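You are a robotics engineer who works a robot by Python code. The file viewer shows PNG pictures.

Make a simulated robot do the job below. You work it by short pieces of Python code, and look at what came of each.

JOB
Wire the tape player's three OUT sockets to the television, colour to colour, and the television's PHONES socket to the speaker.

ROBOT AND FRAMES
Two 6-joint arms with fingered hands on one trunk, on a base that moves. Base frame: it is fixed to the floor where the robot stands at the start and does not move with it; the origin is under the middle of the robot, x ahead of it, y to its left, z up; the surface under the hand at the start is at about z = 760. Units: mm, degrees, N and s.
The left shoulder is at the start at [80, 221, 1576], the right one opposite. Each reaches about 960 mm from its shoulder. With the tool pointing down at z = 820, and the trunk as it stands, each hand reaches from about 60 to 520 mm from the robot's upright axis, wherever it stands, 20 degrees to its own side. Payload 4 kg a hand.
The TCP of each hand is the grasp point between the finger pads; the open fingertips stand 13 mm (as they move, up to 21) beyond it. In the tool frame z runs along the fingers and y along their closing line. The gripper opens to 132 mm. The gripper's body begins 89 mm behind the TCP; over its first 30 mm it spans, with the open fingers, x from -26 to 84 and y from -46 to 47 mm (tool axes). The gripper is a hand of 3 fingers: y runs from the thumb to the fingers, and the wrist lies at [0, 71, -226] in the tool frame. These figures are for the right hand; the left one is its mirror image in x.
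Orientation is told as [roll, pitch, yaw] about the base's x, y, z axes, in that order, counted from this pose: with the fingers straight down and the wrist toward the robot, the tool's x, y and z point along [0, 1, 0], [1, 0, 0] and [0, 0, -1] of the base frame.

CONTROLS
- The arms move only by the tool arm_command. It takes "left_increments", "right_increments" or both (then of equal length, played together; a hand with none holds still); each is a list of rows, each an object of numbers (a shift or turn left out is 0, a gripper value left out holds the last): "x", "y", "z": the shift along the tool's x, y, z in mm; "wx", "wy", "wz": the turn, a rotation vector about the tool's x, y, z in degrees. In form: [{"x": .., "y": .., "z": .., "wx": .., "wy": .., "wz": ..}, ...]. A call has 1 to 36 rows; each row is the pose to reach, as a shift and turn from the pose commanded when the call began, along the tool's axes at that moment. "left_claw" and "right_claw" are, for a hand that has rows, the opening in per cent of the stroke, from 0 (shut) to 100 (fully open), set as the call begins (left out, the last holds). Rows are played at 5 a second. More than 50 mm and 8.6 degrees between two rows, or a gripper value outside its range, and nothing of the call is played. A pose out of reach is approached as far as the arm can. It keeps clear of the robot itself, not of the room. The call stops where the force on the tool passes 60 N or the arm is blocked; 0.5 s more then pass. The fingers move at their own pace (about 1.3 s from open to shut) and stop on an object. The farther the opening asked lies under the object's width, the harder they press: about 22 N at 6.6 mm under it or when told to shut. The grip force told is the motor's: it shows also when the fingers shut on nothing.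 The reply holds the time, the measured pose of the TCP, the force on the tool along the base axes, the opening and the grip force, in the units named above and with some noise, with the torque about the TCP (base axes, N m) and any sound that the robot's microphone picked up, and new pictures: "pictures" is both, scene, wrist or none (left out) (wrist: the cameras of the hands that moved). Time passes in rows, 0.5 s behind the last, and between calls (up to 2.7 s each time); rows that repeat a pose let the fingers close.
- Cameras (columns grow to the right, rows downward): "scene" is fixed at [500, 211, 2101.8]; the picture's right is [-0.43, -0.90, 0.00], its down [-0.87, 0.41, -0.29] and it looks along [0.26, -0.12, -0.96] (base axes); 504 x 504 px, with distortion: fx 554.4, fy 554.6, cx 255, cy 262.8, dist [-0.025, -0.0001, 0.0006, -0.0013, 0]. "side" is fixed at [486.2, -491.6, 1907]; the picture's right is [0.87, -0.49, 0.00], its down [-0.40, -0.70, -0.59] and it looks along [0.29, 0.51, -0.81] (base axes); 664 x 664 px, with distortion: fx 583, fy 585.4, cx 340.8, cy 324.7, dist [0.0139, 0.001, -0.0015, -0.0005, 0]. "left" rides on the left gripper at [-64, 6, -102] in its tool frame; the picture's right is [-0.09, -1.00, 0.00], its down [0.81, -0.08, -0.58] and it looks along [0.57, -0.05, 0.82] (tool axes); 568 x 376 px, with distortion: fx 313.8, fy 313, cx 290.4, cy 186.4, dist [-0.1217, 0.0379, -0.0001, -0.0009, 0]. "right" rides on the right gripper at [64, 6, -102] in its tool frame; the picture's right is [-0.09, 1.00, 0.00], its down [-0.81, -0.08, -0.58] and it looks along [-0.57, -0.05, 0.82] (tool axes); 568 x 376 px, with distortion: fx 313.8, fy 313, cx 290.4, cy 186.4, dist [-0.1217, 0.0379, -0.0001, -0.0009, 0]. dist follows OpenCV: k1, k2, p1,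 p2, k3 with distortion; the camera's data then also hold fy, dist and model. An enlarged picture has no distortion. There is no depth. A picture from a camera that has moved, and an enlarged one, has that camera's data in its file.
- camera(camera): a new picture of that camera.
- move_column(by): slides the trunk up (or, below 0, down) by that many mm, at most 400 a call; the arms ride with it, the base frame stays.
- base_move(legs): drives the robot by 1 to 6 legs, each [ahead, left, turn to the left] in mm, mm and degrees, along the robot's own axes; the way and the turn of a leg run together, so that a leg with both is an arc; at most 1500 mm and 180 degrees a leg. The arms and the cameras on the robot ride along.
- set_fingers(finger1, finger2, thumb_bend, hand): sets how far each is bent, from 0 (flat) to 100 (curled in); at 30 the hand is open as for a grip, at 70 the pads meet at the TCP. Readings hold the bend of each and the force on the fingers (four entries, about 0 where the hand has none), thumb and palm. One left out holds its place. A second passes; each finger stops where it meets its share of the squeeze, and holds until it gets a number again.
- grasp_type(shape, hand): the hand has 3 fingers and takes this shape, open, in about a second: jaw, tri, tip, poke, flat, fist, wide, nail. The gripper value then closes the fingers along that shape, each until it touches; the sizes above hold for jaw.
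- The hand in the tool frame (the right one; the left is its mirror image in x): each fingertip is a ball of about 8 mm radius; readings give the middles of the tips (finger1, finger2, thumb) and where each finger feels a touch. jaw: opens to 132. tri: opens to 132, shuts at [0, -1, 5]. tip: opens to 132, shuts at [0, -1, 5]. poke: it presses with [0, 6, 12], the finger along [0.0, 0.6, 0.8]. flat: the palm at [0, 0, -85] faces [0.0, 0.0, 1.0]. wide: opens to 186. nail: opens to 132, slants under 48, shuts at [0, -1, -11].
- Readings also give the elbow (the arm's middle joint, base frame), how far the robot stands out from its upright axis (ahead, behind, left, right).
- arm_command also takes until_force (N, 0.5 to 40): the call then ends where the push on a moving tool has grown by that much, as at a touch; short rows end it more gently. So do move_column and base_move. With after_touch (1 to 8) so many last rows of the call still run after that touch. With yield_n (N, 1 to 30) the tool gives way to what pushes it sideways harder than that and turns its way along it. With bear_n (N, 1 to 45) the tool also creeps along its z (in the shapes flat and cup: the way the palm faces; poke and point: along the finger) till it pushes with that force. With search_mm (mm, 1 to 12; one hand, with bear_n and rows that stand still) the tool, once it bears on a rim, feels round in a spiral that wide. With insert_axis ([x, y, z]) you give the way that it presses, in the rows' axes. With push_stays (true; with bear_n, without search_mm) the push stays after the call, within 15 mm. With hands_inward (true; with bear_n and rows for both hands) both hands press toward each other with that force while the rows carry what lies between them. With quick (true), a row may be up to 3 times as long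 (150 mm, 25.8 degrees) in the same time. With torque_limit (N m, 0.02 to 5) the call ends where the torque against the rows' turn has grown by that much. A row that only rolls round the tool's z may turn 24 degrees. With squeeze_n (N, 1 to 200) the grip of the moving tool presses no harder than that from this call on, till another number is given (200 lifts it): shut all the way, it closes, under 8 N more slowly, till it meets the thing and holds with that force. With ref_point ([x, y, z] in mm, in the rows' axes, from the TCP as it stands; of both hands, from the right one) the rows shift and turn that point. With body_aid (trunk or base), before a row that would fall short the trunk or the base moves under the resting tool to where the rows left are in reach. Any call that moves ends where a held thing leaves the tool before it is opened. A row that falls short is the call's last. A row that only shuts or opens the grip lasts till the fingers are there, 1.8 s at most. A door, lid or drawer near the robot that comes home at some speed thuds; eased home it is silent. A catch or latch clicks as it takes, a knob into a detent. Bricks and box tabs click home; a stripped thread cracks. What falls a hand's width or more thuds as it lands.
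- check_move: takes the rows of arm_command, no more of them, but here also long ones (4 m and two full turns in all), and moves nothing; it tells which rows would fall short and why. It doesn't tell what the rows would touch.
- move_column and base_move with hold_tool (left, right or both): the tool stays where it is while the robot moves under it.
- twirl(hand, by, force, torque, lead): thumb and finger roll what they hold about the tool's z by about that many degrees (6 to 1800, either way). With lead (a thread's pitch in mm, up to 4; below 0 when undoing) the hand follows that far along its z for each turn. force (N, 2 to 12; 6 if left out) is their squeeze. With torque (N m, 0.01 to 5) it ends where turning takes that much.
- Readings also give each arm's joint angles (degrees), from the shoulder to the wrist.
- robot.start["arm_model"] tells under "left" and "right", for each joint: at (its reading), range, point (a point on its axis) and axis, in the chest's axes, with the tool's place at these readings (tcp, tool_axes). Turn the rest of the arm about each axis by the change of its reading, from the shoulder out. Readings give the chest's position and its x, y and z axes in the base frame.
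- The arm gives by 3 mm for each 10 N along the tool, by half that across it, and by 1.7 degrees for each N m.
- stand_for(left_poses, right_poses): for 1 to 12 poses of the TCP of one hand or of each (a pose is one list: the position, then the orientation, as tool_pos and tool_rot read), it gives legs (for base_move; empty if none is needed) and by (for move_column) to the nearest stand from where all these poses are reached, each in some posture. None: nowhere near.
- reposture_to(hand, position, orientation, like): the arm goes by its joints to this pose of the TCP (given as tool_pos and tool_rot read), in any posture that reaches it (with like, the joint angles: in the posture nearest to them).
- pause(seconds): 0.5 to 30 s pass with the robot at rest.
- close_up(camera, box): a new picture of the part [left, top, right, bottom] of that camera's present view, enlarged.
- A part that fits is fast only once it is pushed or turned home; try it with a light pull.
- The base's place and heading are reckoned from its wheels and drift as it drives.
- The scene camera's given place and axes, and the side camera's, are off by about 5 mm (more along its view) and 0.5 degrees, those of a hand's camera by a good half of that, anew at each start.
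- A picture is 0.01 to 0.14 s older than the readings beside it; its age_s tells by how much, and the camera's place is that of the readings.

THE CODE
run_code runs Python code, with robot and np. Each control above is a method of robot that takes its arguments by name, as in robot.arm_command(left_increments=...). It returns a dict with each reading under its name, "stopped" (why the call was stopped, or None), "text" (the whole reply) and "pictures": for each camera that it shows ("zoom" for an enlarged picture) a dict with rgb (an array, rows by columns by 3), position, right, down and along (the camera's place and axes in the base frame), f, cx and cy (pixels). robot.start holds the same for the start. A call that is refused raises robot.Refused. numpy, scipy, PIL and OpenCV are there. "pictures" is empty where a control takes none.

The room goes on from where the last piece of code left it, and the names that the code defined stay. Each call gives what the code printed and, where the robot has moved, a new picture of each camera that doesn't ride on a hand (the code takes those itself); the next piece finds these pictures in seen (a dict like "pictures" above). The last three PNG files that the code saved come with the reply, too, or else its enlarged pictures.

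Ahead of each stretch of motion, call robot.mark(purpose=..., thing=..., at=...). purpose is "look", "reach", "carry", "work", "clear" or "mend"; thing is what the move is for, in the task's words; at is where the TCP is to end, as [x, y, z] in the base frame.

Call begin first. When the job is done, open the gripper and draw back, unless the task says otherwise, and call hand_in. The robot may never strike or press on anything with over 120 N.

Request:
begin()

```text
The code runs in /workdir/runs/start0.
clock: 0.0
left_tool_pos: [443.6, 593.4, 984.4]
left_tool_rot: [-0.1, 0.0, 0.1]
left_force: [0.0, 0.3, -0.5]
left_moment: [0.01, -0.02, -0.01]
left_opening: 131.6
left_finger_force: 0.1
left_shape: jaw
left_bend: [30.0, 30.0, 30.0]
left_finger forces: [0.0, 0.1, 0.0, 0.0, 0.0, 0.1]
left_fingertips: [[-12.3, 73.6, 5.2], [11.5, 74.2, 5.1], [-1.0, -74.7, 3.7]]
left_joint angles: [40.9, 31.9, 0.0, 53.6, -27.6, -115.0, -46.1]
left_elbow: [253.0, 372.9, 1276.8]
right_tool_pos: [619.6, -280.2, 985.8]
right_tool_rot: [0.1, 0.1, 0.0]
right_force: [0.8, -0.1, 0.3]
right_moment: [0.01, 0.03, 0.0]
right_opening: 132.0
right_finger_force: 0.0
right_shape: jaw
right_bend: [30.0, 30.0, 30.0]
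right_finger forces: [0.0, 0.1, 0.1, 0.0, 0.0, 0.0]
right_fingertips: [[11.2, 73.5, 4.6], [-11.7, 73.4, 5.4], [-0.3, -74.9, 4.3]]
right_joint angles: [5.6, 43.9, 0.0, 32.3, -4.0, -115.9, -6.1]
right_elbow: [365.0, -248.0, 1331.7]
trunk travel left (down, up): [-829.0, 11.0]
robot x, y, heading: [2.5, -1.7, 0.2]
stands out: [749.0, 290.0, 650.0, 323.0]
chest position: [5.5, 1.2, 1575.9]
chest axes: [[1.0, 0.0, -0.0032], [0.0, 1.0, -0.0008], [0.0032, 0.0008, 1.0]]
at 0 s; pictures: scene, side
```

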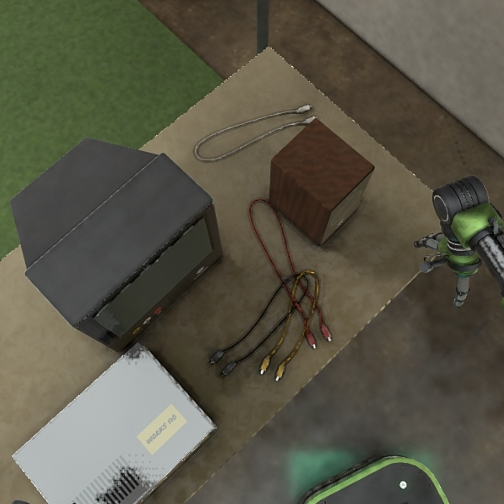

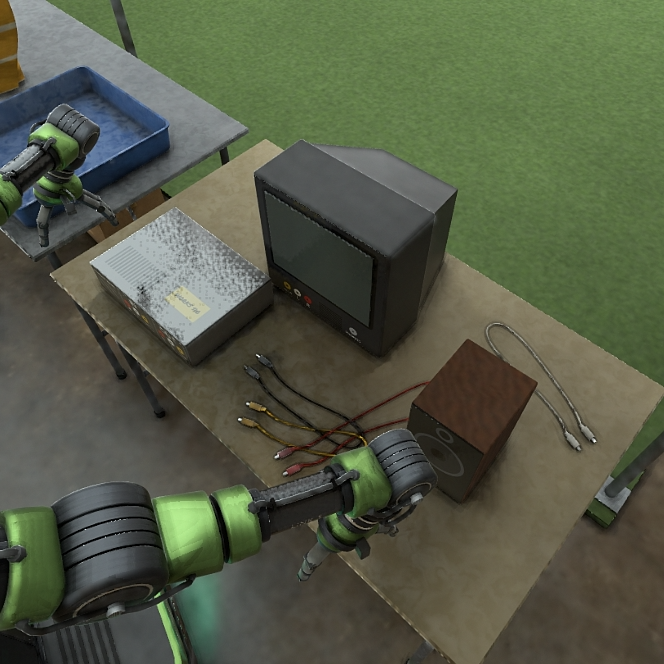

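```python
import numpy as np, cv2, json
from PIL import Image
print(robot.start.keys())
print(robot.start['arm_model'])
for k,v in robot.start['pictures'].items():
    print(k,{a:b for a,b in v.items() if a!='rgb'})
def save(p,name): Image.fromarray(p['rgb']).save(name)
Z={}
def zoom(cam,box,name):
    r=robot.close_up(camera=cam,box=box)
    p=r['pictures']['zoom']; Z[name]=p; save(p,name+'.png'); print(name,p['rgb'].shape,{a:b for a,b in p.items() if a!='rgb'}); return p
zoom('side',[80,250,220,390],'s_vcr');
zoom('side',[260,240,400,380],'s_tv');
zoom('side',[220,340,380,500],'s_cab');
```

```text
dict_keys(['stopped', 'text', 'clock', 'left_tool_pos', 'left_tool_rot', 'left_force', 'left_moment', 'left_opening', 'left_finger_force', 'left_shape', 'left_bend', 'left_finger forces', 'left_fingertips', 'left_joint angles', 'left_elbow', 'right_tool_pos', 'right_tool_rot', 'right_force', 'right_moment', 'right_opening', 'right_finger_force', 'right_shape', 'right_bend', 'right_finger forces', 'right_fingertips', 'right_joint angles', 'right_elbow', 'trunk travel left (down, up)', 'robot x, y, heading', 'stands out', 'chest position', 'chest axes', 'pictures', 'arm_model'])
{'left': {'at': [40.9, 31.88, 0.0, 53.6, -27.57, -115.0, -46.07], 'range': [[-107.0, 107.0], [-66.0, 124.0], [0.0, 0.0], [2.0, 147.0], [-164.0, 164.0], [-115.0, 115.0], [-172.0, 172.0]], 'point': [[74.6, 219.4, 104.2], [75.0, 219.5, 0.6], [120.2, 258.5, -94.8], [250.0, 370.5, -297.1], [330.3, 440.0, -343.3], [505.6, 591.8, -361.0], [460.9, 591.9, -414.8]], 'axis': [[-0.0032, -0.0008, 1.0], [0.6547, -0.7559, 0.0015], [0.0, 0.0, 0.0], [0.6547, -0.7559, 0.0015], [-0.7538, -0.6527, 0.076], [0.5542, -0.6936, -0.4603], [0.6385, -0.0005, 0.7696]], 'slides': [False, False, False, False, False, False, False],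 'tcp': [436.2, 591.9, -587.0], 'tool_axes': [[0.0001, 1.0, 0.0005], [1.0, -0.0001, 0.0055], [0.0055, 0.0005, -1.0]]}, 'right': {'at': [5.65, 43.88, 0.0, 32.3, -4.02, -115.88, -6.1], 'range': [[-107.0, 107.0], [-66.0, 124.0], [0.0, 0.0], [2.0, 147.0], [-164.0, 164.0], [-115.0, 115.0], [-172.0, 172.0]], 'point': [[74.6, -222.2, 103.8], [75.0, -222.1, 0.2], [152.8, -229.8, -80.6], [361.6, -250.2, -242.9], [458.6, -259.7, -305.6], [683.5, -281.9, -360.4], [638.8, -281.8, -414.2]], 'axis': [[0.0032, 0.0008, -1.0], [-0.0984, -0.9951, -0.0011], [0.0, 0.0, 0.0], [-0.0984, -0.9951, -0.0011], [0.9671, -0.0953, -0.2358], [-0.0817, -0.9944, 0.0669], [-0.6389, 0.0007, -0.7693]], 'slides': [False, False, False, False, False, False, False], 'tcp': [614.0, -281.7, -586.4], 'tool_axes': [[0.0, 1.0, 0.0009], [1.0, 0.0, 0.0051], [0.0051, 0.0009, -1.0]]}}
scene {'position': array([ 500. ,  211. , 2101.8]), 'right': array([-0.4284, -0.9036,  0.    ]), 'down': array([-0.8659,  0.4105, -0.2858]), 'along': array([ 0.2583, -0.1224, -0.9583]), 'f': 554.4, 'cx': 255.0, 'cy': 262.8, 'fy': 554.6, 'dist': array([-0.025 , -0.0001,  0.0006, -0.0013,  0.    ]), 'model': 'radial', 'age_s': 0.075}
right {'position': array([ 625.9, -215.8, 1089.8]), 'right': array([ 0.9956, -0.0934, -0.0012]), 'down': array([-0.0756, -0.8134,  0.5768]), 'along': array([-0.0549, -0.5743, -0.8169]), 'f': 313.8, 'cx': 290.4, 'cy': 186.4, 'fy': 313.0, 'dist': array([-1.217e-01,  3.790e-02, -1.000e-04, -9.000e-04,  0.000e+00]), 'model': 'radial', 'age_s': 0.086}
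left {'position': array([ 450.1,  530.9, 1087.9]), 'right': array([-0.9957, -0.0925,  0.0011]), 'down': array([-0.0752,  0.8149,  0.5747]), 'along': array([-0.054 ,  0.5721, -0.8184]), 'f': 313.8, 'cx': 290.4, 'cy': 186.4, 'fy': 313.0, 'dist': array([-1.217e-01,  3.790e-02, -1.000e-04, -9.000e-04,  0.000e+00]), 'model': 'radial', 'age_s': 0.065}
side {'position': array([ 486.2, -491.6, 1907. ]), 'right': array([ 0.8698, -0.4934,  0.    ]), 'down': array([-0.3989, -0.7033, -0.5884]), 'along': array([ 0.2903,  0.5118, -0.8085]), 'f': 583.0, 'cx': 340.8, 'cy': 324.7, 'fy': 585.4, 'dist': array([ 0.0139,  0.001 , -0.0015, -0.0005,  0.    ]), 'model': 'radial', 'age_s': 0.071}
s_vcr (664, 664, 3) {'position': array([ 486.2, -491.6, 1907. ]), 'right': array([ 0.8698, -0.4934,  0.    ]), 'down': array([-0.3989, -0.7033, -0.5884]), 'along': array([ 0.2903,  0.5118, -0.8085]), 'f': 2778.1, 'cx': 1238.5, 'cy': 353.7, 'age_s': 0.071}
s_tv (664, 664, 3) {'position': array([ 486.2, -491.6, 1907. ]), 'right': array([ 0.8698, -0.4934,  0.    ]), 'down': array([-0.3989, -0.7033, -0.5884]), 'along': array([ 0.2903,  0.5118, -0.8085]), 'f': 2765.1, 'cx': 383.1, 'cy': 401.1, 'age_s': 0.071}
s_cab (664, 664, 3) {'position': array([ 486.2, -491.6, 1907. ]), 'right': array([ 0.8698, -0.4934,  0.    ]), 'down': array([-0.3989, -0.7033, -0.5884]), 'along': array([ 0.2903,  0.5118, -0.8085]), 'f': 2421.0, 'cx': 501.0, 'cy': -62.3, 'age_s': 0.071}
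at 0 s; pictures: s_vcr.png, s_tv.png, s_cab.png
```

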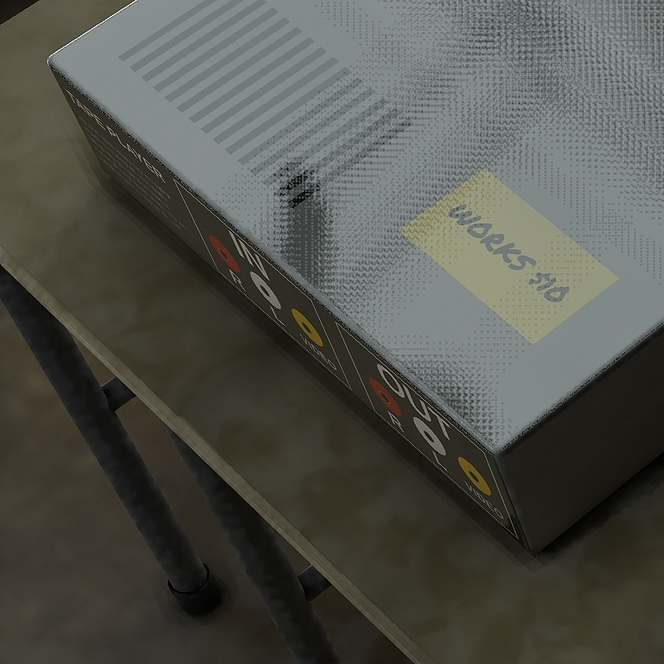

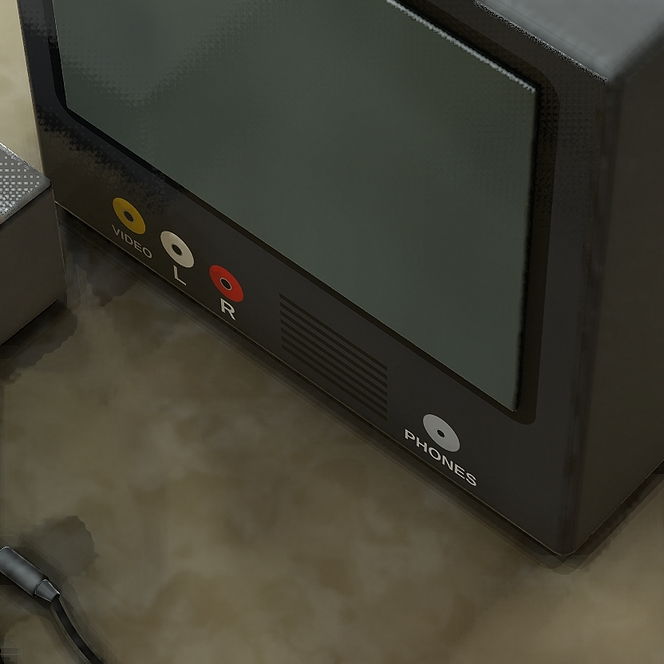

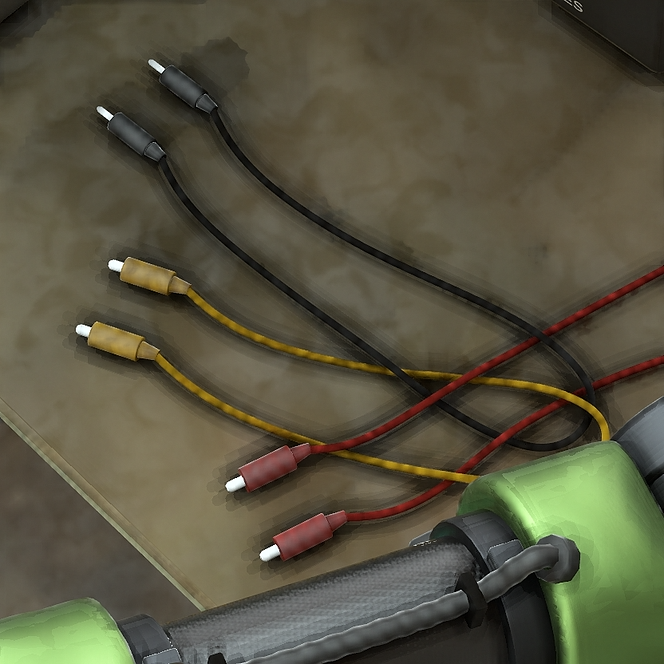

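```python
zoom('side',[390,330,570,510],'s_spk');
zoom('side',[470,310,630,470],'s_white');
zoom('scene',[200,250,345,395],'c_cab');
```

```text
s_spk (664, 664, 3) {'position': array([ 486.2, -491.6, 1907. ]), 'right': array([ 0.8698, -0.4934,  0.    ]), 'down': array([-0.3989, -0.7033, -0.5884]), 'along': array([ 0.2903,  0.5118, -0.8085]), 'f': 2154.2, 'cx': -181.7, 'cy': -18.8, 'age_s': 0.071}
s_white (664, 664, 3) {'position': array([ 486.2, -491.6, 1907. ]), 'right': array([ 0.8698, -0.4934,  0.    ]), 'down': array([-0.3989, -0.7033, -0.5884]), 'along': array([ 0.2903,  0.5118, -0.8085]), 'f': 2429.7, 'cx': -538.4, 'cy': 60.7, 'age_s': 0.071}
c_cab (504, 504, 3) {'position': array([ 500. ,  211. , 2101.8]), 'right': array([-0.4284, -0.9036,  0.    ]), 'down': array([-0.8659,  0.4105, -0.2858]), 'along': array([ 0.2583, -0.1224, -0.9583]), 'f': 1922.6, 'cx': 190.7, 'cy': 44.5, 'age_s': 0.075}
at 0 s; pictures: s_spk.png, s_white.png, c_cab.png
```

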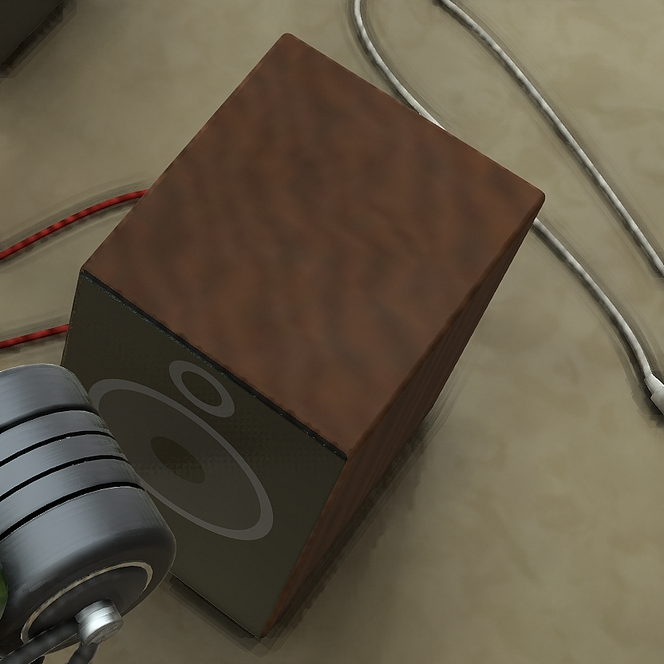

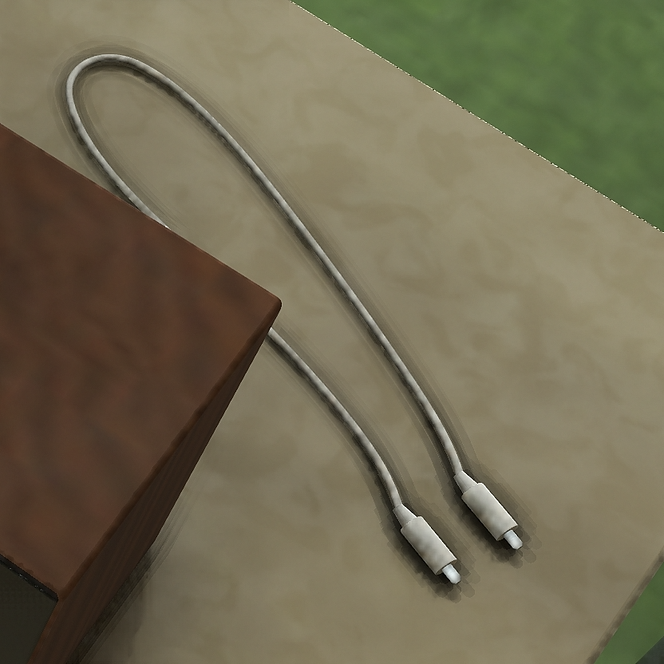

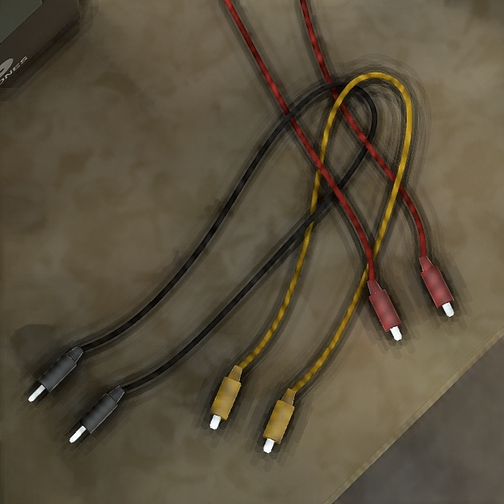

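```python
zoom('scene',[250,110,390,250],'c_spk');
zoom('scene',[105,230,235,360],'c_tv');
zoom('scene',[185,60,325,200],'c_white');
```

```text
c_spk (504, 504, 3) {'position': array([ 500. ,  211. , 2101.8]), 'right': array([-0.4284, -0.9036,  0.    ]), 'down': array([-0.8659,  0.4105, -0.2858]), 'along': array([ 0.2583, -0.1224, -0.9583]), 'f': 1986.4, 'cx': 17.8, 'cy': 549.8, 'age_s': 0.075}
c_tv (504, 504, 3) {'position': array([ 500. ,  211. , 2101.8]), 'right': array([-0.4284, -0.9036,  0.    ]), 'down': array([-0.8659,  0.4105, -0.2858]), 'along': array([ 0.2583, -0.1224, -0.9583]), 'f': 2145.4, 'cx': 581.2, 'cy': 127.2, 'age_s': 0.075}
c_white (504, 504, 3) {'position': array([ 500. ,  211. , 2101.8]), 'right': array([-0.4284, -0.9036,  0.    ]), 'down': array([-0.8659,  0.4105, -0.2858]), 'along': array([ 0.2583, -0.1224, -0.9583]), 'f': 1982.8, 'cx': 251.4, 'cy': 728.6, 'age_s': 0.075}
at 0 s; pictures: c_spk.png, c_tv.png, c_white.png
```

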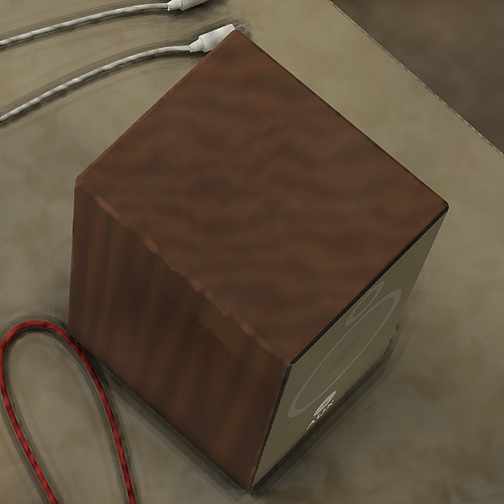

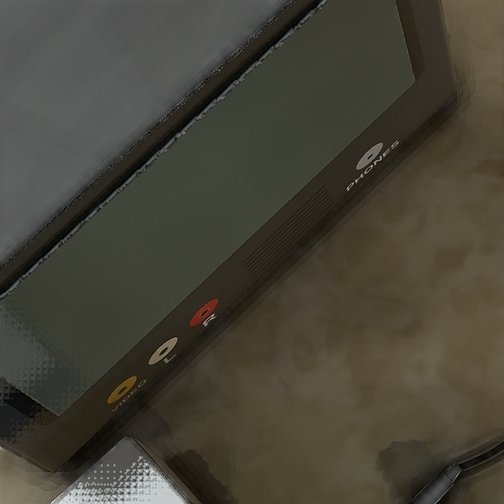

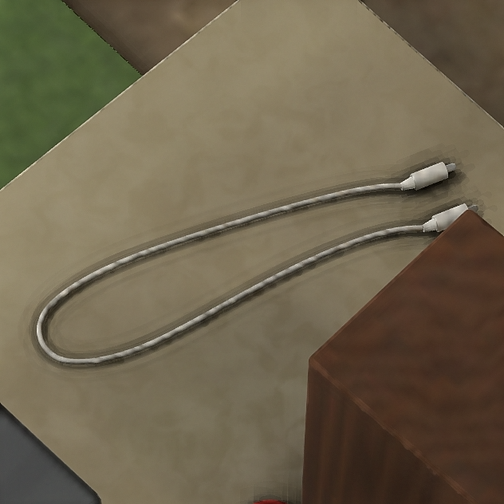

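```python
for c in ['left','right']:
    r=robot.camera(camera=c); Z[c+'0']=r['pictures'][c]; save(r['pictures'][c],c+'0.png')
zoom('scene',[0,300,230,504],'c_vcr');
```

```text
c_vcr (504, 504, 3) {'position': array([ 500. ,  211. , 2101.8]), 'right': array([-0.4284, -0.9036,  0.    ]), 'down': array([-0.8659,  0.4105, -0.2858]), 'along': array([ 0.2583, -0.1224, -0.9583]), 'f': 1204.5, 'cx': 558.0, 'cy': -52.6, 'age_s': 0.075}
at 0 s; pictures: left0.png, right0.png, c_vcr.png
```

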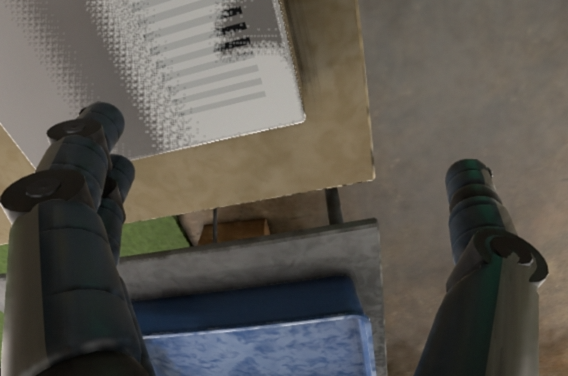

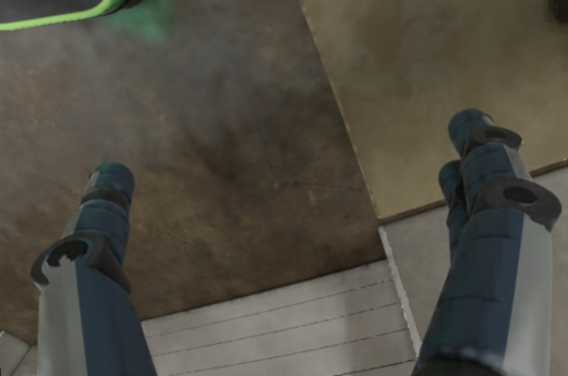

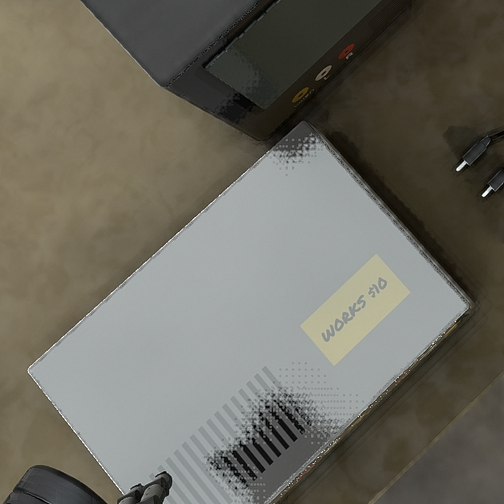

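```python
def ray(p,u,v):
    if 'dist' in p and p.get('dist') is not None:
        K=np.array([[p['f'],0,p['cx']],[0,p.get('fy',p['f']),p['cy']],[0,0,1.]])
        xy=cv2.undistortPointsIter(np.array([[[u,v]]],float),K,np.array(p['dist'],float),None,None,(cv2.TERM_CRITERIA_COUNT|cv2.TERM_CRITERIA_EPS,50,1e-9))[0,0]
    else:
        xy=((u-p['cx'])/p['f'],(v-p['cy'])/p.get('fy',p['f']))
    d=np.array(p['along'])+xy[0]*np.array(p['right'])+xy[1]*np.array(p['down'])
    return np.array(p['position'],float),d/np.linalg.norm(d)
def proj(p,X):
    X=np.atleast_2d(np.array(X,float))-np.array(p['position'])
    c=np.stack([X@p['right'],X@p['down'],X@p['along']],1)
    x=c[:,0]/c[:,2];y=c[:,1]/c[:,2]
    if p.get('dist') is not None:
        k1,k2,p1,p2,k3=p['dist'];r2=x*x+y*y;s=1+k1*r2+k2*r2*r2+k3*r2**3
        x,y=x*s+2*p1*x*y+p2*(r2+2*x*x),y*s+p1*(r2+2*y*y)+2*p2*x*y
    return np.stack([p['f']*x+p['cx'],p.get('fy',p['f'])*y+p['cy']],1)
def onz(p,u,v,z):
    o,d=ray(p,u,v); return o+d*(z-o[2])/d[2]
def onplane(p,u,v,P,n):
    o,d=ray(p,u,v); return o+d*((np.array(P)-o)@n)/(d@n)
def tri(*obs):
    A=np.zeros((3,3));b=np.zeros(3);R=[]
    for p,u,v in obs:
        o,d=ray(Z[p] if isinstance(p,str) else p,u,v);M=np.eye(3)-np.outer(d,d);A+=M;b+=M@o;R.append((o,M))
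    X=np.linalg.solve(A,b); return X,[round(float(np.linalg.norm(M@(X-o))),1) for o,M in R]
np.set_printoptions(precision=1,suppress=True)
T={
'blkA tip':(('s_cab',150,61),('c_cab',30,400)),
'blkA rear':(('s_cab',214,108),('c_cab',80,351)),
'blkB tip':(('s_cab',98,108),('c_cab',71,441)),
'blkB rear':(('s_cab',162,157),('c_cab',121,390)),
'yelA tip':(('s_cab',109,264),('c_cab',214,428)),
'yelA rear':(('s_cab',188,289),('c_cab',238,367)),
'yelB tip':(('s_cab',77,328),('c_cab',268,452)),
'yelB rear':(('s_cab',157,354),('c_cab',292,390)),
'redA tip':(('s_cab',227,488),('c_cab',398,339)),
'redA rear':(('s_cab',310,449),('c_cab',373,281)),
'redB tip':(('s_cab',261,557),('c_cab',450,316)),
'redB rear':(('s_cab',346,516),('c_cab',423,258)),
'whA rear':(('s_white',459,473),('c_white',402,186)),
'whA tip':(('s_white',519,547),('c_white',455,166)),
'whB rear':(('s_white',398,506),('c_white',424,227)),
'tvY':(('s_tv',128.5,215.5),('c_tv',122,390)),
'tvW':(('s_tv',176.5,249.5),('c_tv',163,351)),
'tvR':(('s_tv',226,283.5),('c_tv',204.5,312.5)),
'tvP':(('s_tv',441,433),('c_tv',370,156.5)),
'spk top FL':(('s_spk',82,269),('c_spk',290,364)),
'spk top FR':(('s_spk',347,459),('c_spk',448,207)),
'spk top BR':(('s_spk',545,195),('c_spk',237,29)),
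'spk top BL':(('s_spk',287,33),('c_spk',76,181)),
'vcr top FR':(('s_vcr',497,453),('c_vcr',471,305)),
}
for k,v in T.items(): print(k,*tri(*v))
S0=robot.start['pictures']['side'];C0=robot.start['pictures']['scene']
for k,v in {'vcr BR':((S0,270,277),(C0,139,345)),'vcr BL':((S0,176,207),(C0,13,456)),'tv top FL':((S0,255,173),(C0,26,271)),'tv top FR':((S0,397,250),(C0,213,198)),'table BR':((S0,662,387),(C0,268,47))}.items(): print(k,*tri(*v))
```

```text
blkA tip [678.5 249.  772.7] [2.3, 2.3]
blkA rear [695.4 204.2 771.4] [3.3, 3.3]
blkB tip [641.  235.1 772.6] [2.0, 2.0]
blkB rear [658.2 189.9 771.3] [2.4, 2.4]
yelA tip [606.9 143.5 772.2] [1.6, 1.6]
yelA rear [637.2 110.6 770.2] [1.5, 1.5]
yelB tip [576.9 117.3 772.4] [1.8, 1.8]
yelB rear [607.2  84.1 771. ] [1.6, 1.6]
redA tip [607.3   1.8 766.9] [1.4, 1.4]
redA rear [651.6  -0.7 768.5] [2.4, 2.4]
redB tip [606.2 -38.4 765.6] [1.5, 1.5]
redB rear [651.3 -40.2 765.8] [2.4, 2.4]
whA rear [1209.6 -252.2  763.5] [5.4, 5.4]
whA tip [1208.8 -297.8  761.1] [5.2, 5.2]
whB rear [1169.6 -250.9  764.2] [4.8, 4.8]
tvY [820.  368.2 812.8] [3.3, 3.3]
tvW [831.7 336.9 811.5] [3.2, 3.2]
tvR [843.2 304.9 811.4] [3.4, 3.4]
tvP [891.9 173.1 808.1] [3.7, 3.7]
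spk top FL [ 834.6 -126.2 1000. ] [2.6, 2.6]
spk top FR [ 886.5 -263.5  994.8] [2.9, 2.9]
spk top BR [1052.1 -202.5  997.8] [4.2, 4.2]
spk top BL [999.8 -64.3 999.3] [4.3, 4.3]
vcr top FR [539.9 287.9 861.3] [1.6, 1.6]
vcr BR [777.1 368.1 866.7] [6.0, 6.0]
vcr BL [670.2 697.6 869.6] [3.8, 3.8]
tv top FL [ 871.8  468.2 1110.3] [58.6, 58.6]
tv top FR [ 928.4  100.5 1120.8] [11.8, 11.8]
table BR [1434.6 -272.9  761. ] [4.6, 4.6]
at 0 s; pictures: none, as the robot has not moved
```

```python
zoom('side',[225,345,305,425],'s_pl');
zoom('side',[275,470,405,600],'s_rh');
zoom('side',[10,95,170,255],'s_lh');
```

```text
s_pl (664, 664, 3) {'position': array([ 486.2, -491.6, 1907. ]), 'right': array([ 0.9, -0.5,  0. ]), 'down': array([-0.4, -0.7, -0.6]), 'along': array([ 0.3,  0.5, -0.8]), 'f': 4844.6, 'cx': 961.3, 'cy': -167.1, 'age_s': 0.071}
s_rh (664, 664, 3) {'position': array([ 486.2, -491.6, 1907. ]), 'right': array([ 0.9, -0.5,  0. ]), 'down': array([-0.4, -0.7, -0.6]), 'along': array([ 0.3,  0.5, -0.8]), 'f': 2980.3, 'cx': 335.9, 'cy': -738.1, 'age_s': 0.071}
s_lh (664, 664, 3) {'position': array([ 486.2, -491.6, 1907. ]), 'right': array([ 0.9, -0.5,  0. ]), 'down': array([-0.4, -0.7, -0.6]), 'along': array([ 0.3,  0.5, -0.8]), 'f': 2436.0, 'cx': 1373.9, 'cy': 950.7, 'age_s': 0.071}
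at 0 s; pictures: s_pl.png, s_rh.png, s_lh.png
```

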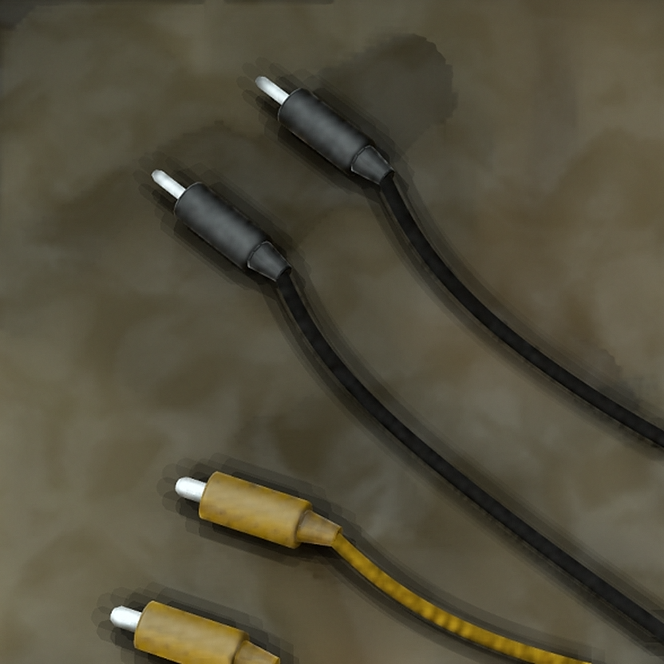

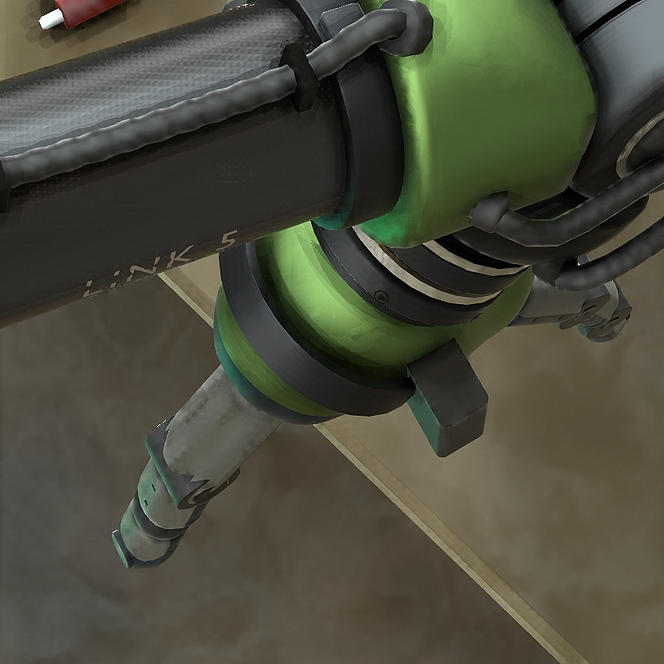

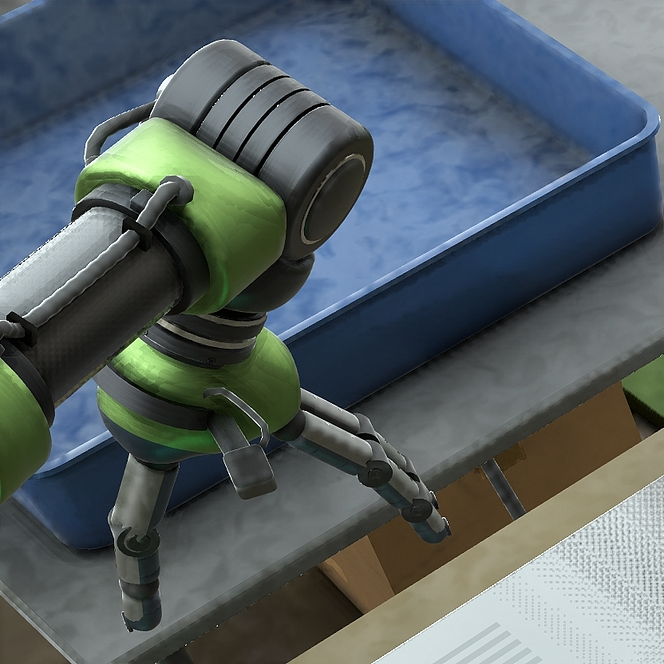

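```python
zoom('scene',[265,260,335,330],'c_cross');
zoom('side',[140,305,205,370],'s_out');
zoom('scene',[364,165,504,315],'c_rh');
```

```text
c_cross (504, 504, 3) {'position': array([ 500. ,  211. , 2101.8]), 'right': array([-0.4, -0.9,  0. ]), 'down': array([-0.9,  0.4, -0.3]), 'along': array([ 0.3, -0.1, -1. ]), 'f': 3984.8, 'cx': -72.0, 'cy': 20.3, 'age_s': 0.075}
s_out (664, 664, 3) {'position': array([ 486.2, -491.6, 1907. ]), 'right': array([ 0.9, -0.5,  0. ]), 'down': array([-0.4, -0.7, -0.6]), 'along': array([ 0.3,  0.5, -0.8]), 'f': 5972.0, 'cx': 2052.9, 'cy': 200.8, 'age_s': 0.071}
c_rh (504, 504, 3) {'position': array([ 500. ,  211. , 2101.8]), 'right': array([-0.4, -0.9,  0. ]), 'down': array([-0.9,  0.4, -0.3]), 'along': array([ 0.3, -0.1, -1. ]), 'f': 1849.2, 'cx': -349.0, 'cy': 328.9, 'age_s': 0.075}
at 0 s; pictures: c_cross.png, s_out.png, c_rh.png
```

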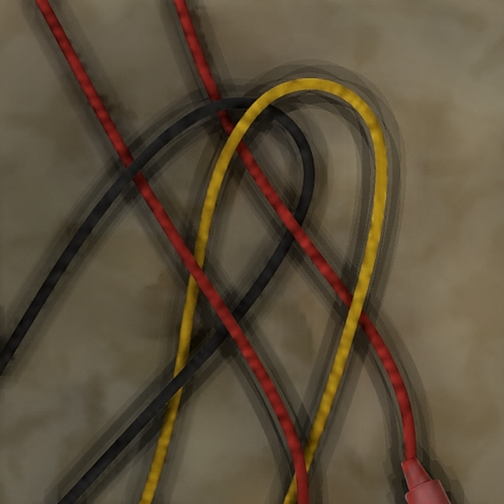

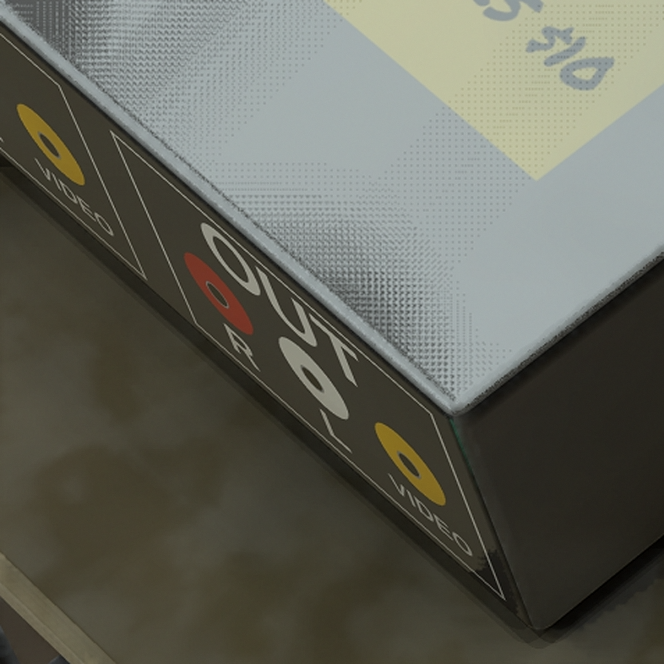

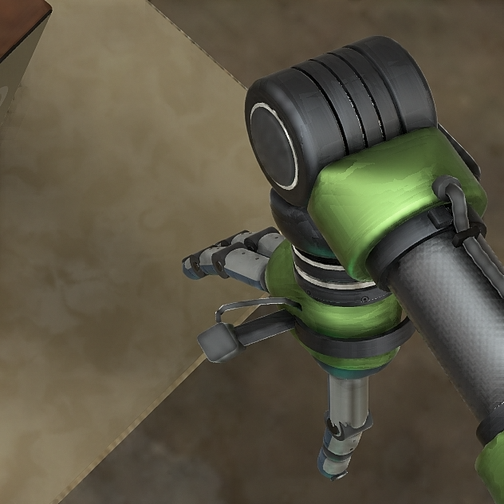

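```python
from scipy.spatial.transform import Rotation as Rot
from scipy.optimize import least_squares
np.set_printoptions(precision=2,suppress=True,linewidth=160)
AM=robot.start['arm_model']
R0=np.array([[0,1,0],[1,0,0],[0,0,-1.]]).T
def rpy2R(r): return Rot.from_euler('xyz',r,degrees=True).as_matrix()@R0
def R2rpy(R): return Rot.from_matrix(R@R0.T).as_euler('xyz',degrees=True)
def nrm(v): v=np.array(v,float); return v/np.linalg.norm(v)
def rotv(a,deg): return Rot.from_rotvec(nrm(a)*np.radians(deg)).as_matrix()
def fk(h,q,pts=False):
    m=AM[h];R=np.eye(3);t=np.zeros(3);P=[]
    for i in range(7):
        p=np.array(m['point'][i]);P.append(R@p+t)
        if i==2: continue
        Ri=rotv(m['axis'][i],q[i]-m['at'][i]); t=R@(p-Ri@p)+t; R=R@Ri
    T=R@np.array(m['tcp'])+t; Rt=R@Rot.from_matrix(np.array(m['tool_axes']).T).as_matrix()
    return (T,Rt,np.array(P)) if pts else (T,Rt)
IDX=[0,1,3,4,5,6]
def ik(h,p,R,q0=None,multi=True):
    m=AM[h];lo=np.array([m['range'][i][0] for i in IDX]);hi=np.array([m['range'][i][1] for i in IDX])
    def full(x): q=np.zeros(7);q[IDX]=x;return q
    def res(x):
        T,Rt=fk(h,full(x));return np.r_[T-p,200*Rot.from_matrix(Rt@R.T).as_rotvec()]
    st=[] if q0 is None else [np.array(q0)[IDX]]
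    if multi:
        for a,b,c in [(0,-60,0),(80,-60,-80),(-80,-60,80),(80,-60,80),(-80,-60,-80),(0,60,0),(80,60,-80),(-80,60,80)]: st.append(np.array([0,50,70,a,b,c]))
    out=[]
    for s in st:
        r=least_squares(res,np.clip(s,lo+.01,hi-.01),bounds=(lo,hi),max_nfev=60)
        e=np.linalg.norm(r.fun);q=full(r.x)
        if not any(np.abs(q-o[1]).max()<3 for o in out): out.append((e,q))
    return sorted(out,key=lambda o:o[0]>1)
PH=np.radians(20.)
U=np.array([np.cos(PH),np.sin(PH),0]);V=np.array([-np.sin(PH),np.cos(PH),0]);K=np.array([0,0,1.])
M=np.stack([U,V,K],1)
def uv(X): return np.array(X)@M
def xy(u,v,z): return M@np.array([u,v,z],float)
for k,v in T.items(): print(k,uv(tri(*v)[0]))
print('table front',[uv(onz(C0,*a,760)) for a in [(190,503),(300,392),(418,273)]],[uv(onz(S0,*a,760)) for a in [(51,274),(265,480),(478,660)]])
print('table right',[uv(onz(C0,*a,760)) for a in [(268,47),(430,190)]])
print('vcr FR bottom',uv(onz(Z['s_out'],535,628,760)),'tv FR bottom',uv(onz(Z['s_tv'],566,556,760)),'tv FL bottom',uv(onz(Z['c_tv'],53,472,760)),'spk FL bottom',uv(onz(Z['c_spk'],249,491,760)))
for n,(a,b) in {'R':(217,295),'W':(313,378),'Y':(409,464)}.items(): print(n,uv(onplane(Z['s_out'],a,b,xy(606,86,800),nrm([np.cos(np.radians(18.5)),np.sin(np.radians(18.5)),0]))))
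print('aux',uv(onplane(Z['c_spk'],325,403,xy(741,-404,800),U)))
cab={'red':[(308,332),(300,312),(283,284),(266,251),(253,223),(250,209),(255,201),(265,201),(275,210),(282,230),(288,252),(296,276),(306,295),(318,310),(322,324)],
'yel':[(268,356),(282,336),(290,310),(293,286),(299,275),(308,271),(316,276),(317,292),(310,317),(299,342),(284,362)],
'blk':[(223,351),(241,339),(259,319),(276,291),(288,278),(298,274),(306,279),(307,291),(297,306),(275,326),(255,347),(235,362)],
'wh':[(297,111),(280,112),(250,122),(222,132),(203,140),(196,148),(197,157),(206,161),(223,156),(250,143),(280,128),(303,123)]}
for k,c in cab.items():
    P=np.array([uv(onz(C0,a,b,763)) for a,b in c]);print(k,np.linalg.norm(np.diff(P,axis=0),axis=1).sum());print(P[:,:2].round().T)
print('base',[onz(C0,*a,300) for a in [(303,500),(350,470),(400,456),(430,468),(447,500)]])
```

```text
blkA tip [722.73   1.95 772.73]
blkA rear [723.35 -45.93 771.41]
blkB tip [682.74   1.68 772.61]
blkB rear [683.48 -46.64 771.28]
yelA tip [619.38 -72.71 772.24]
yelA rear [ 636.62 -113.98  770.18]
yelB tip [582.24 -87.05 772.43]
yelB rear [ 599.3  -128.67  771.01]
redA tip [ 571.26 -205.97  766.87]
redA rear [ 612.04 -223.48  768.49]
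redB tip [ 556.49 -243.36  765.61]
redB rear [ 598.32 -260.53  765.82]
whA rear [1050.42 -650.67  763.52]
whA tip [1034.05 -693.26  761.11]
whB rear [1013.29 -635.82  764.17]
tvY [896.44  65.54 812.75]
tvW [896.74  32.09 811.51]
tvR [896.62  -1.9  811.35]
tvP [ 897.35 -142.36  808.1 ]
spk top FL [ 741.1  -404.02 1000.  ]
spk top FR [ 742.96 -550.81  994.81]
spk top BR [ 919.34 -550.16  997.76]
spk top BL [ 917.51 -402.32  999.34]
vcr top FR [605.81  85.92 861.26]
table front [array([531.72, 245.02, 760.  ]), array([ 523.56, -105.57,  760.  ]), array([ 512.15, -527.07,  760.  ])] [array([560.73, 587.33, 760.  ]), array([ 526.97, -222.29,  760.  ]), array([ 537.71, -725.08,  760.  ])]
table right [array([1250.73, -744.  ,  760.  ]), array([ 635.31, -724.85,  760.  ])]
vcr FR bottom [610.98  96.68 760.  ] tv FR bottom [ 910.68 -216.69  760.  ] tv FL bottom [899.9 133.1 760. ] spk FL bottom [ 736.91 -404.05  760.  ]
R [608.61 185.49 811.35]
W [607.7  150.99 812.11]
Y [606.83 117.86 811.01]
aux [ 741.   -485.78  775.1 ]
red 762.8246209550447
[[ 608.  655.  734.  825.  901.  934.  941.  922.  886.  835.  783.  725.  674.  627.  597.]
 [-223. -245. -267. -299. -329. -351. -376. -395. -395. -368. -336. -304. -286. -280. -261.]]
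yel 503.93348505642297
[[ 636.  646.  676.  713.  722.  713.  690.  660.  629.  606.  599.]
 [-113. -171. -231. -280. -312. -335. -340. -311. -253. -189. -129.]]
blk 576.7589573924118
[[ 722.  712.  715.  734.  736.  725.  702.  679.  671.  675.  674.  683.]
 [ -45.  -96. -162. -242. -287. -312. -316. -296. -251. -177. -106.  -47.]]
wh 645.8078116153025
[[1046. 1078. 1114. 1147. 1166. 1162. 1140. 1115. 1093. 1069. 1043. 1009.]
 [-648. -613. -533. -458. -405. -375. -358. -367. -409. -487. -577. -633.]]
base [array([248.35, 169.5 , 300.  ]), array([262.72,   1.1 , 300.  ]), array([ 231.86, -157.55,  300.  ]), array([ 161.13, -223.83,  300.  ]), array([  59.08, -224.39,  300.  ])]
at 0 s; pictures: none, as the robot has not moved
```

```python
zoom('right',[400,85,568,253],'r_f');
zoom('side',[288,540,338,590],'s_th');
zoom('side',[70,180,130,240],'s_lf');
```

```text
r_f (377, 568, 3) {'position': array([ 625.9, -215.8, 1089.8]), 'right': array([ 1.  , -0.09, -0.  ]), 'down': array([-0.08, -0.81,  0.58]), 'along': array([-0.05, -0.57, -0.82]), 'f': 640.4, 'cx': -86.0, 'cy': 227.5, 'age_s': 0.086}
s_th (664, 664, 3) {'position': array([ 486.2, -491.6, 1907. ]), 'right': array([ 0.87, -0.49,  0.  ]), 'down': array([-0.4 , -0.7 , -0.59]), 'along': array([ 0.29,  0.51, -0.81]), 'f': 7757.7, 'cx': 700.8, 'cy': -2850.8, 'age_s': 0.071}
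s_lf (664, 664, 3) {'position': array([ 486.2, -491.6, 1907. ]), 'right': array([ 0.87, -0.49,  0.  ]), 'down': array([-0.4 , -0.7 , -0.59]), 'along': array([ 0.29,  0.51, -0.81]), 'f': 6494.8, 'cx': 3002.9, 'cy': 1597.6, 'age_s': 0.071}
at 0 s; pictures: r_f.png, s_th.png, s_lf.png
```

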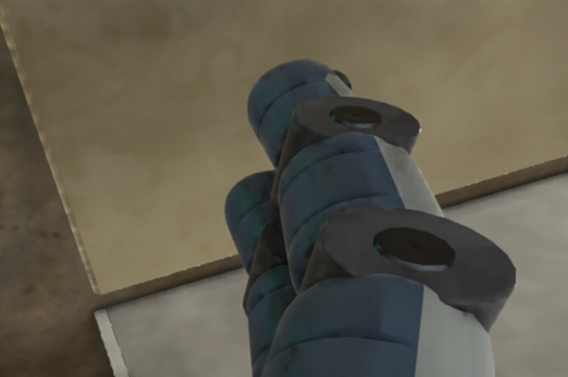

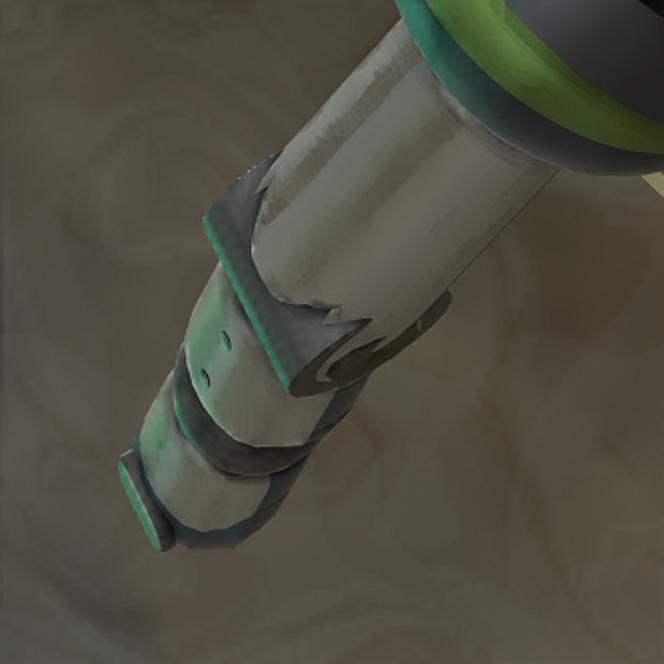

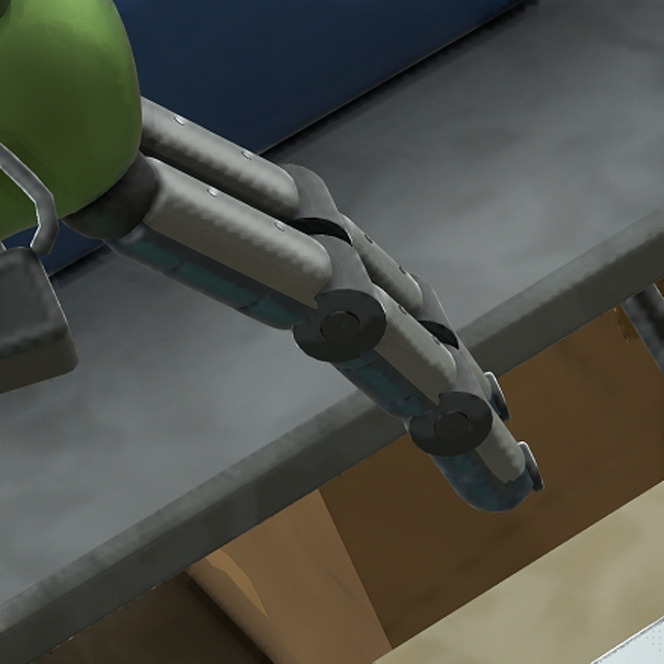

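```python
def grip_R(h,a,t=10,roll=0,skew=0):
    a=nrm(a); k=nrm(K-a*(a@K)); k=rotv(a,roll)@k   # roll>0: hand leans to the right
    tt=np.radians(t); z=-k*np.cos(tt)+a*np.sin(tt); xf=a*np.cos(tt)+k*np.sin(tt)
    x=xf if h=='left' else -xf
    return np.stack([x,np.cross(z,x),z],1)@rotv([0,0,1],skew)
def dirv(deg): return xy(np.cos(np.radians(deg)),np.sin(np.radians(deg)),0)
# fast analytic IK (spherical wrist)
def ik_all(h,p,R):
    m=AM[h];P=np.array(m['point']);A=np.array([nrm(a) if np.any(a) else a for a in m['axis']],float);at=np.array(m['at'])
    Rt0=Rot.from_matrix(np.array(m['tool_axes']).T).as_matrix()
    w=p+R@(Rt0.T@(P[5]-np.array(m['tcp'])))
    def ang(ax,a,b): a=a-ax*(a@ax);b=b-ax*(b@ax);return np.degrees(np.arctan2(ax@np.cross(a,b),a@b))
    d1=ang(A[0],P[5]-P[1],w-P[1]);R1=rotv(A[0],d1);w1=R1.T@(w-P[0])+P[0]
    l1=np.linalg.norm(P[3]-P[1]);l2=np.linalg.norm(P[5]-P[3]);D=np.linalg.norm(w1-P[1])
    c=(D*D-l1*l1-l2*l2)/(2*l1*l2)
    if abs(c)>1: return []
    e0=ang(A[3],P[3]-P[1],P[5]-P[3]);d4=np.degrees(np.arccos(c))-e0
    R4=rotv(A[3],d4);w4=R4@(P[5]-P[3])+P[3];d2=ang(A[1],w4-P[1],w1-P[1])
    Ra=R1@rotv(A[1],d2)@R4;Rw=Ra.T@R@Rt0.T
    f=Rw@A[6];out=[]
    b0=ang(A[5],A[4],A[6]);b=np.degrees(np.arccos(np.clip(f@A[4],-1,1)))
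    for s in (-1,1):
        d6=s*b-b0;R6=rotv(A[5],d6);d5=ang(A[4],R6@A[6],f);R7=(rotv(A[4],d5)@R6).T@Rw
        d7=ang(A[6],A[5],R7@A[5]);q=at+np.array([d1,d2,0,d4,d5,d6,d7]);q=(q+180)%360-180;out.append(q)
    return out
def margin(h,q):
    r=np.array(AM[h]['range']);return np.minimum(q-r[:,0],r[:,1]-q)[IDX].min()
def to_chest(st,p,R):
    u,v,hd,dz=st;Rc=rotv(K,20+hd);return Rc.T@(p-xy(u,v,1576+dz)),Rc.T@R
for h in ['left','right']:
    T_,R_=fk(h,[10,40,0,70,30,-60,20]);print(ik_all(h,T_,R_))
POS={'blk':((722,-32,767),90,0),'yel':((595,-118,767),113,0),'red':((600,-220,767),157,0),'wh':((1045,-662,767),-111,0),
'tvY':((877,65,811),0,60),'tvW':((877,32,811),0,35),'tvR':((877,-2,811),0,30),'tvP':((877,-142,811),0,0),'vY':((587,118,811),-1.5,0),'vR':((587,185,811),-1.5,0),'aux':((721,-480,805),0,0)}
for st in [(220,-150,0,0),(280,-150,0,-100),(280,-150,0,0),(280,-450,0,-150)]:
  print('stand',st)
  for n,(p,a,ro) in POS.items():
    s=''
    for h in ['left','right']:
        qs=[q for q in ik_all(h,*to_chest(st,xy(*p),grip_R(h,dirv(a),10,ro))) if margin(h,q)>0]
        s+=(h[0]+' '+' '.join(str(q[IDX].round().astype(int)) for q in qs)).ljust(75)
    print(n.ljust(4),s)
print('vcr BR',uv(tri(('s_tv',50,183),('c_tv',135,437))[0]))
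```

```text
[array([ 10.  ,  40.01,   0.  ,  69.99,  30.  , -60.  ,  20.  ]), array([  10.  ,   40.01,    0.  ,   69.99, -150.  ,   59.98, -160.  ])]
[array([ 10.,  40.,   0.,  70.,  30., -60.,  20.]), array([  10.,   40.,    0.,   70., -150.,   60., -160.])]
stand (220, -150, 0, 0)
blk  l                                                                          r                                                                          
yel  l                                                                          r [ -37    1   57   -6  -17 -157]                                          
red  l                                                                          r [-13   2  56  50 -51  99] [ -13    2   56 -130   51  -81]                
wh   l                                                                          r                                                                          
tvY  l                                                                          r                                                                          
tvW  l                                                                          r                                                                          
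tvR  l                                                                          r                                                                          
tvP  l                                                                          r                                                                          
vY   l [ -5 -13  80 -45 -67 -65] [ -5 -13  80 135  67 115]                      r                                                                          
vR   l [ 10 -13  79 -45 -58 -76] [ 10 -13  79 135  58 104]                      r                                                                          
aux  l                                                                          r [  6   9  54 -47 -59 -69] [  6   9  54 133  59 111]                      
stand (280, -150, 0, -100)
blk  l [ -18   17   56    5 -113   22]                                          r [ -46   10   65  -32  -44 -114] [-46  10  65 148  44  66]                
yel  l [ -32    2   75   28 -107   59] [ -32    2   75 -152  107 -121]          r [ -45  -14   91  -11  -37 -148]                                          
red  l [-38   4  72  42 -78  99] [ -38    4   72 -138   78  -81]                r [-16 -15  92  41 -62 117] [ -16  -15   92 -139   62  -63]                
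wh   l                                                                          r                                                                          
tvY  l                                                                          r                                                                          
tvW  l                                                                          r                                                                          
tvR  l                                                                          r                                                                          
tvP  l [-30  38  28 -39 -84 -46] [-30  38  28 141  84 134]                      r [-32  46  13 -39 -79 -40] [-32  46  13 141  79 140]                      
vY   l [ -6 -28 108 -42 -79 -74] [ -6 -28 108 138  79 106]                      r                                                                          
vR   l [ 14 -27 108 -40 -66 -89] [ 14 -27 108 140  66  91]                      r                                                                          
aux  l                                                                          r [  7  -7  91 -41 -74 -85] [  7  -7  91 139  74  95]                      
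stand (280, -150, 0, 0)
blk  l                                                                          r                                                                          
yel  l [-32  13  42  27 -87  49] [ -32   13   42 -153   87 -131]                r [ -45   -6   65  -21  -19 -137] [-45  -6  65 159  19  43]                
red  l [-38  16  36  49 -61  81] [ -38   16   36 -131   61  -99]                r [-16  -7  66  50 -50 102] [ -16   -7   66 -130   50  -78]                
wh   l                                                                          r                                                                          
tvY  l                                                                          r                                                                          
tvW  l                                                                          r                                                                          
tvR  l                                                                          r                                                                          
tvP  l                                                                          r                                                                          
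vY   l [ -6 -21  86 -45 -67 -62] [ -6 -21  86 135  67 118]                      r                                                                          
vR   l [ 14 -21  86 -46 -54 -77] [ 14 -21  86 134  54 103]                      r                                                                          
aux  l                                                                          r [  7  -1  67 -46 -60 -71] [  7  -1  67 134  60 109]                      
stand (280, -450, 0, -150)
blk  l                                                                          r                                                                          
yel  l                                                                          r [ -69   27   49  -31  -45 -114] [-69  27  49 149  45  66]                
red  l [  11  -10   96   30 -115   65] [  11  -10   96 -150  115 -115]          r [-56  12  71  21 -46 163] [ -56   12   71 -159   46  -17]                
wh   l                                                                          r                                                                          
tvY  l                                                                          r                                                                          
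tvW  l [  9  22  50 -81 -70 -68] [  9  22  50  99  70 112]                      r                                                                          
tvR  l [  7  20  56 -74 -72 -72] [  7  20  56 106  72 108]                      r                                                                          
tvP  l [  2  16  73 -40 -80 -84] [  2  16  73 140  80  96]                      r                                                                          
vY   l [  56   -7  100  -17  -56 -139] [ 56  -7 100 163  56  41]                r                                                                          
vR   l [  61    2   91  -13  -54 -145]                                          r                                                                          
aux  l [ -45   12   77  -36 -110  -48] [-45  12  77 144 110 132]                r [ -39    6   85  -38 -109  -54] [-39   6  85 142 109 126]                
vcr BR [856.99  76.75 864.7 ]
at 0 s; pictures: none, as the robot has not moved
```

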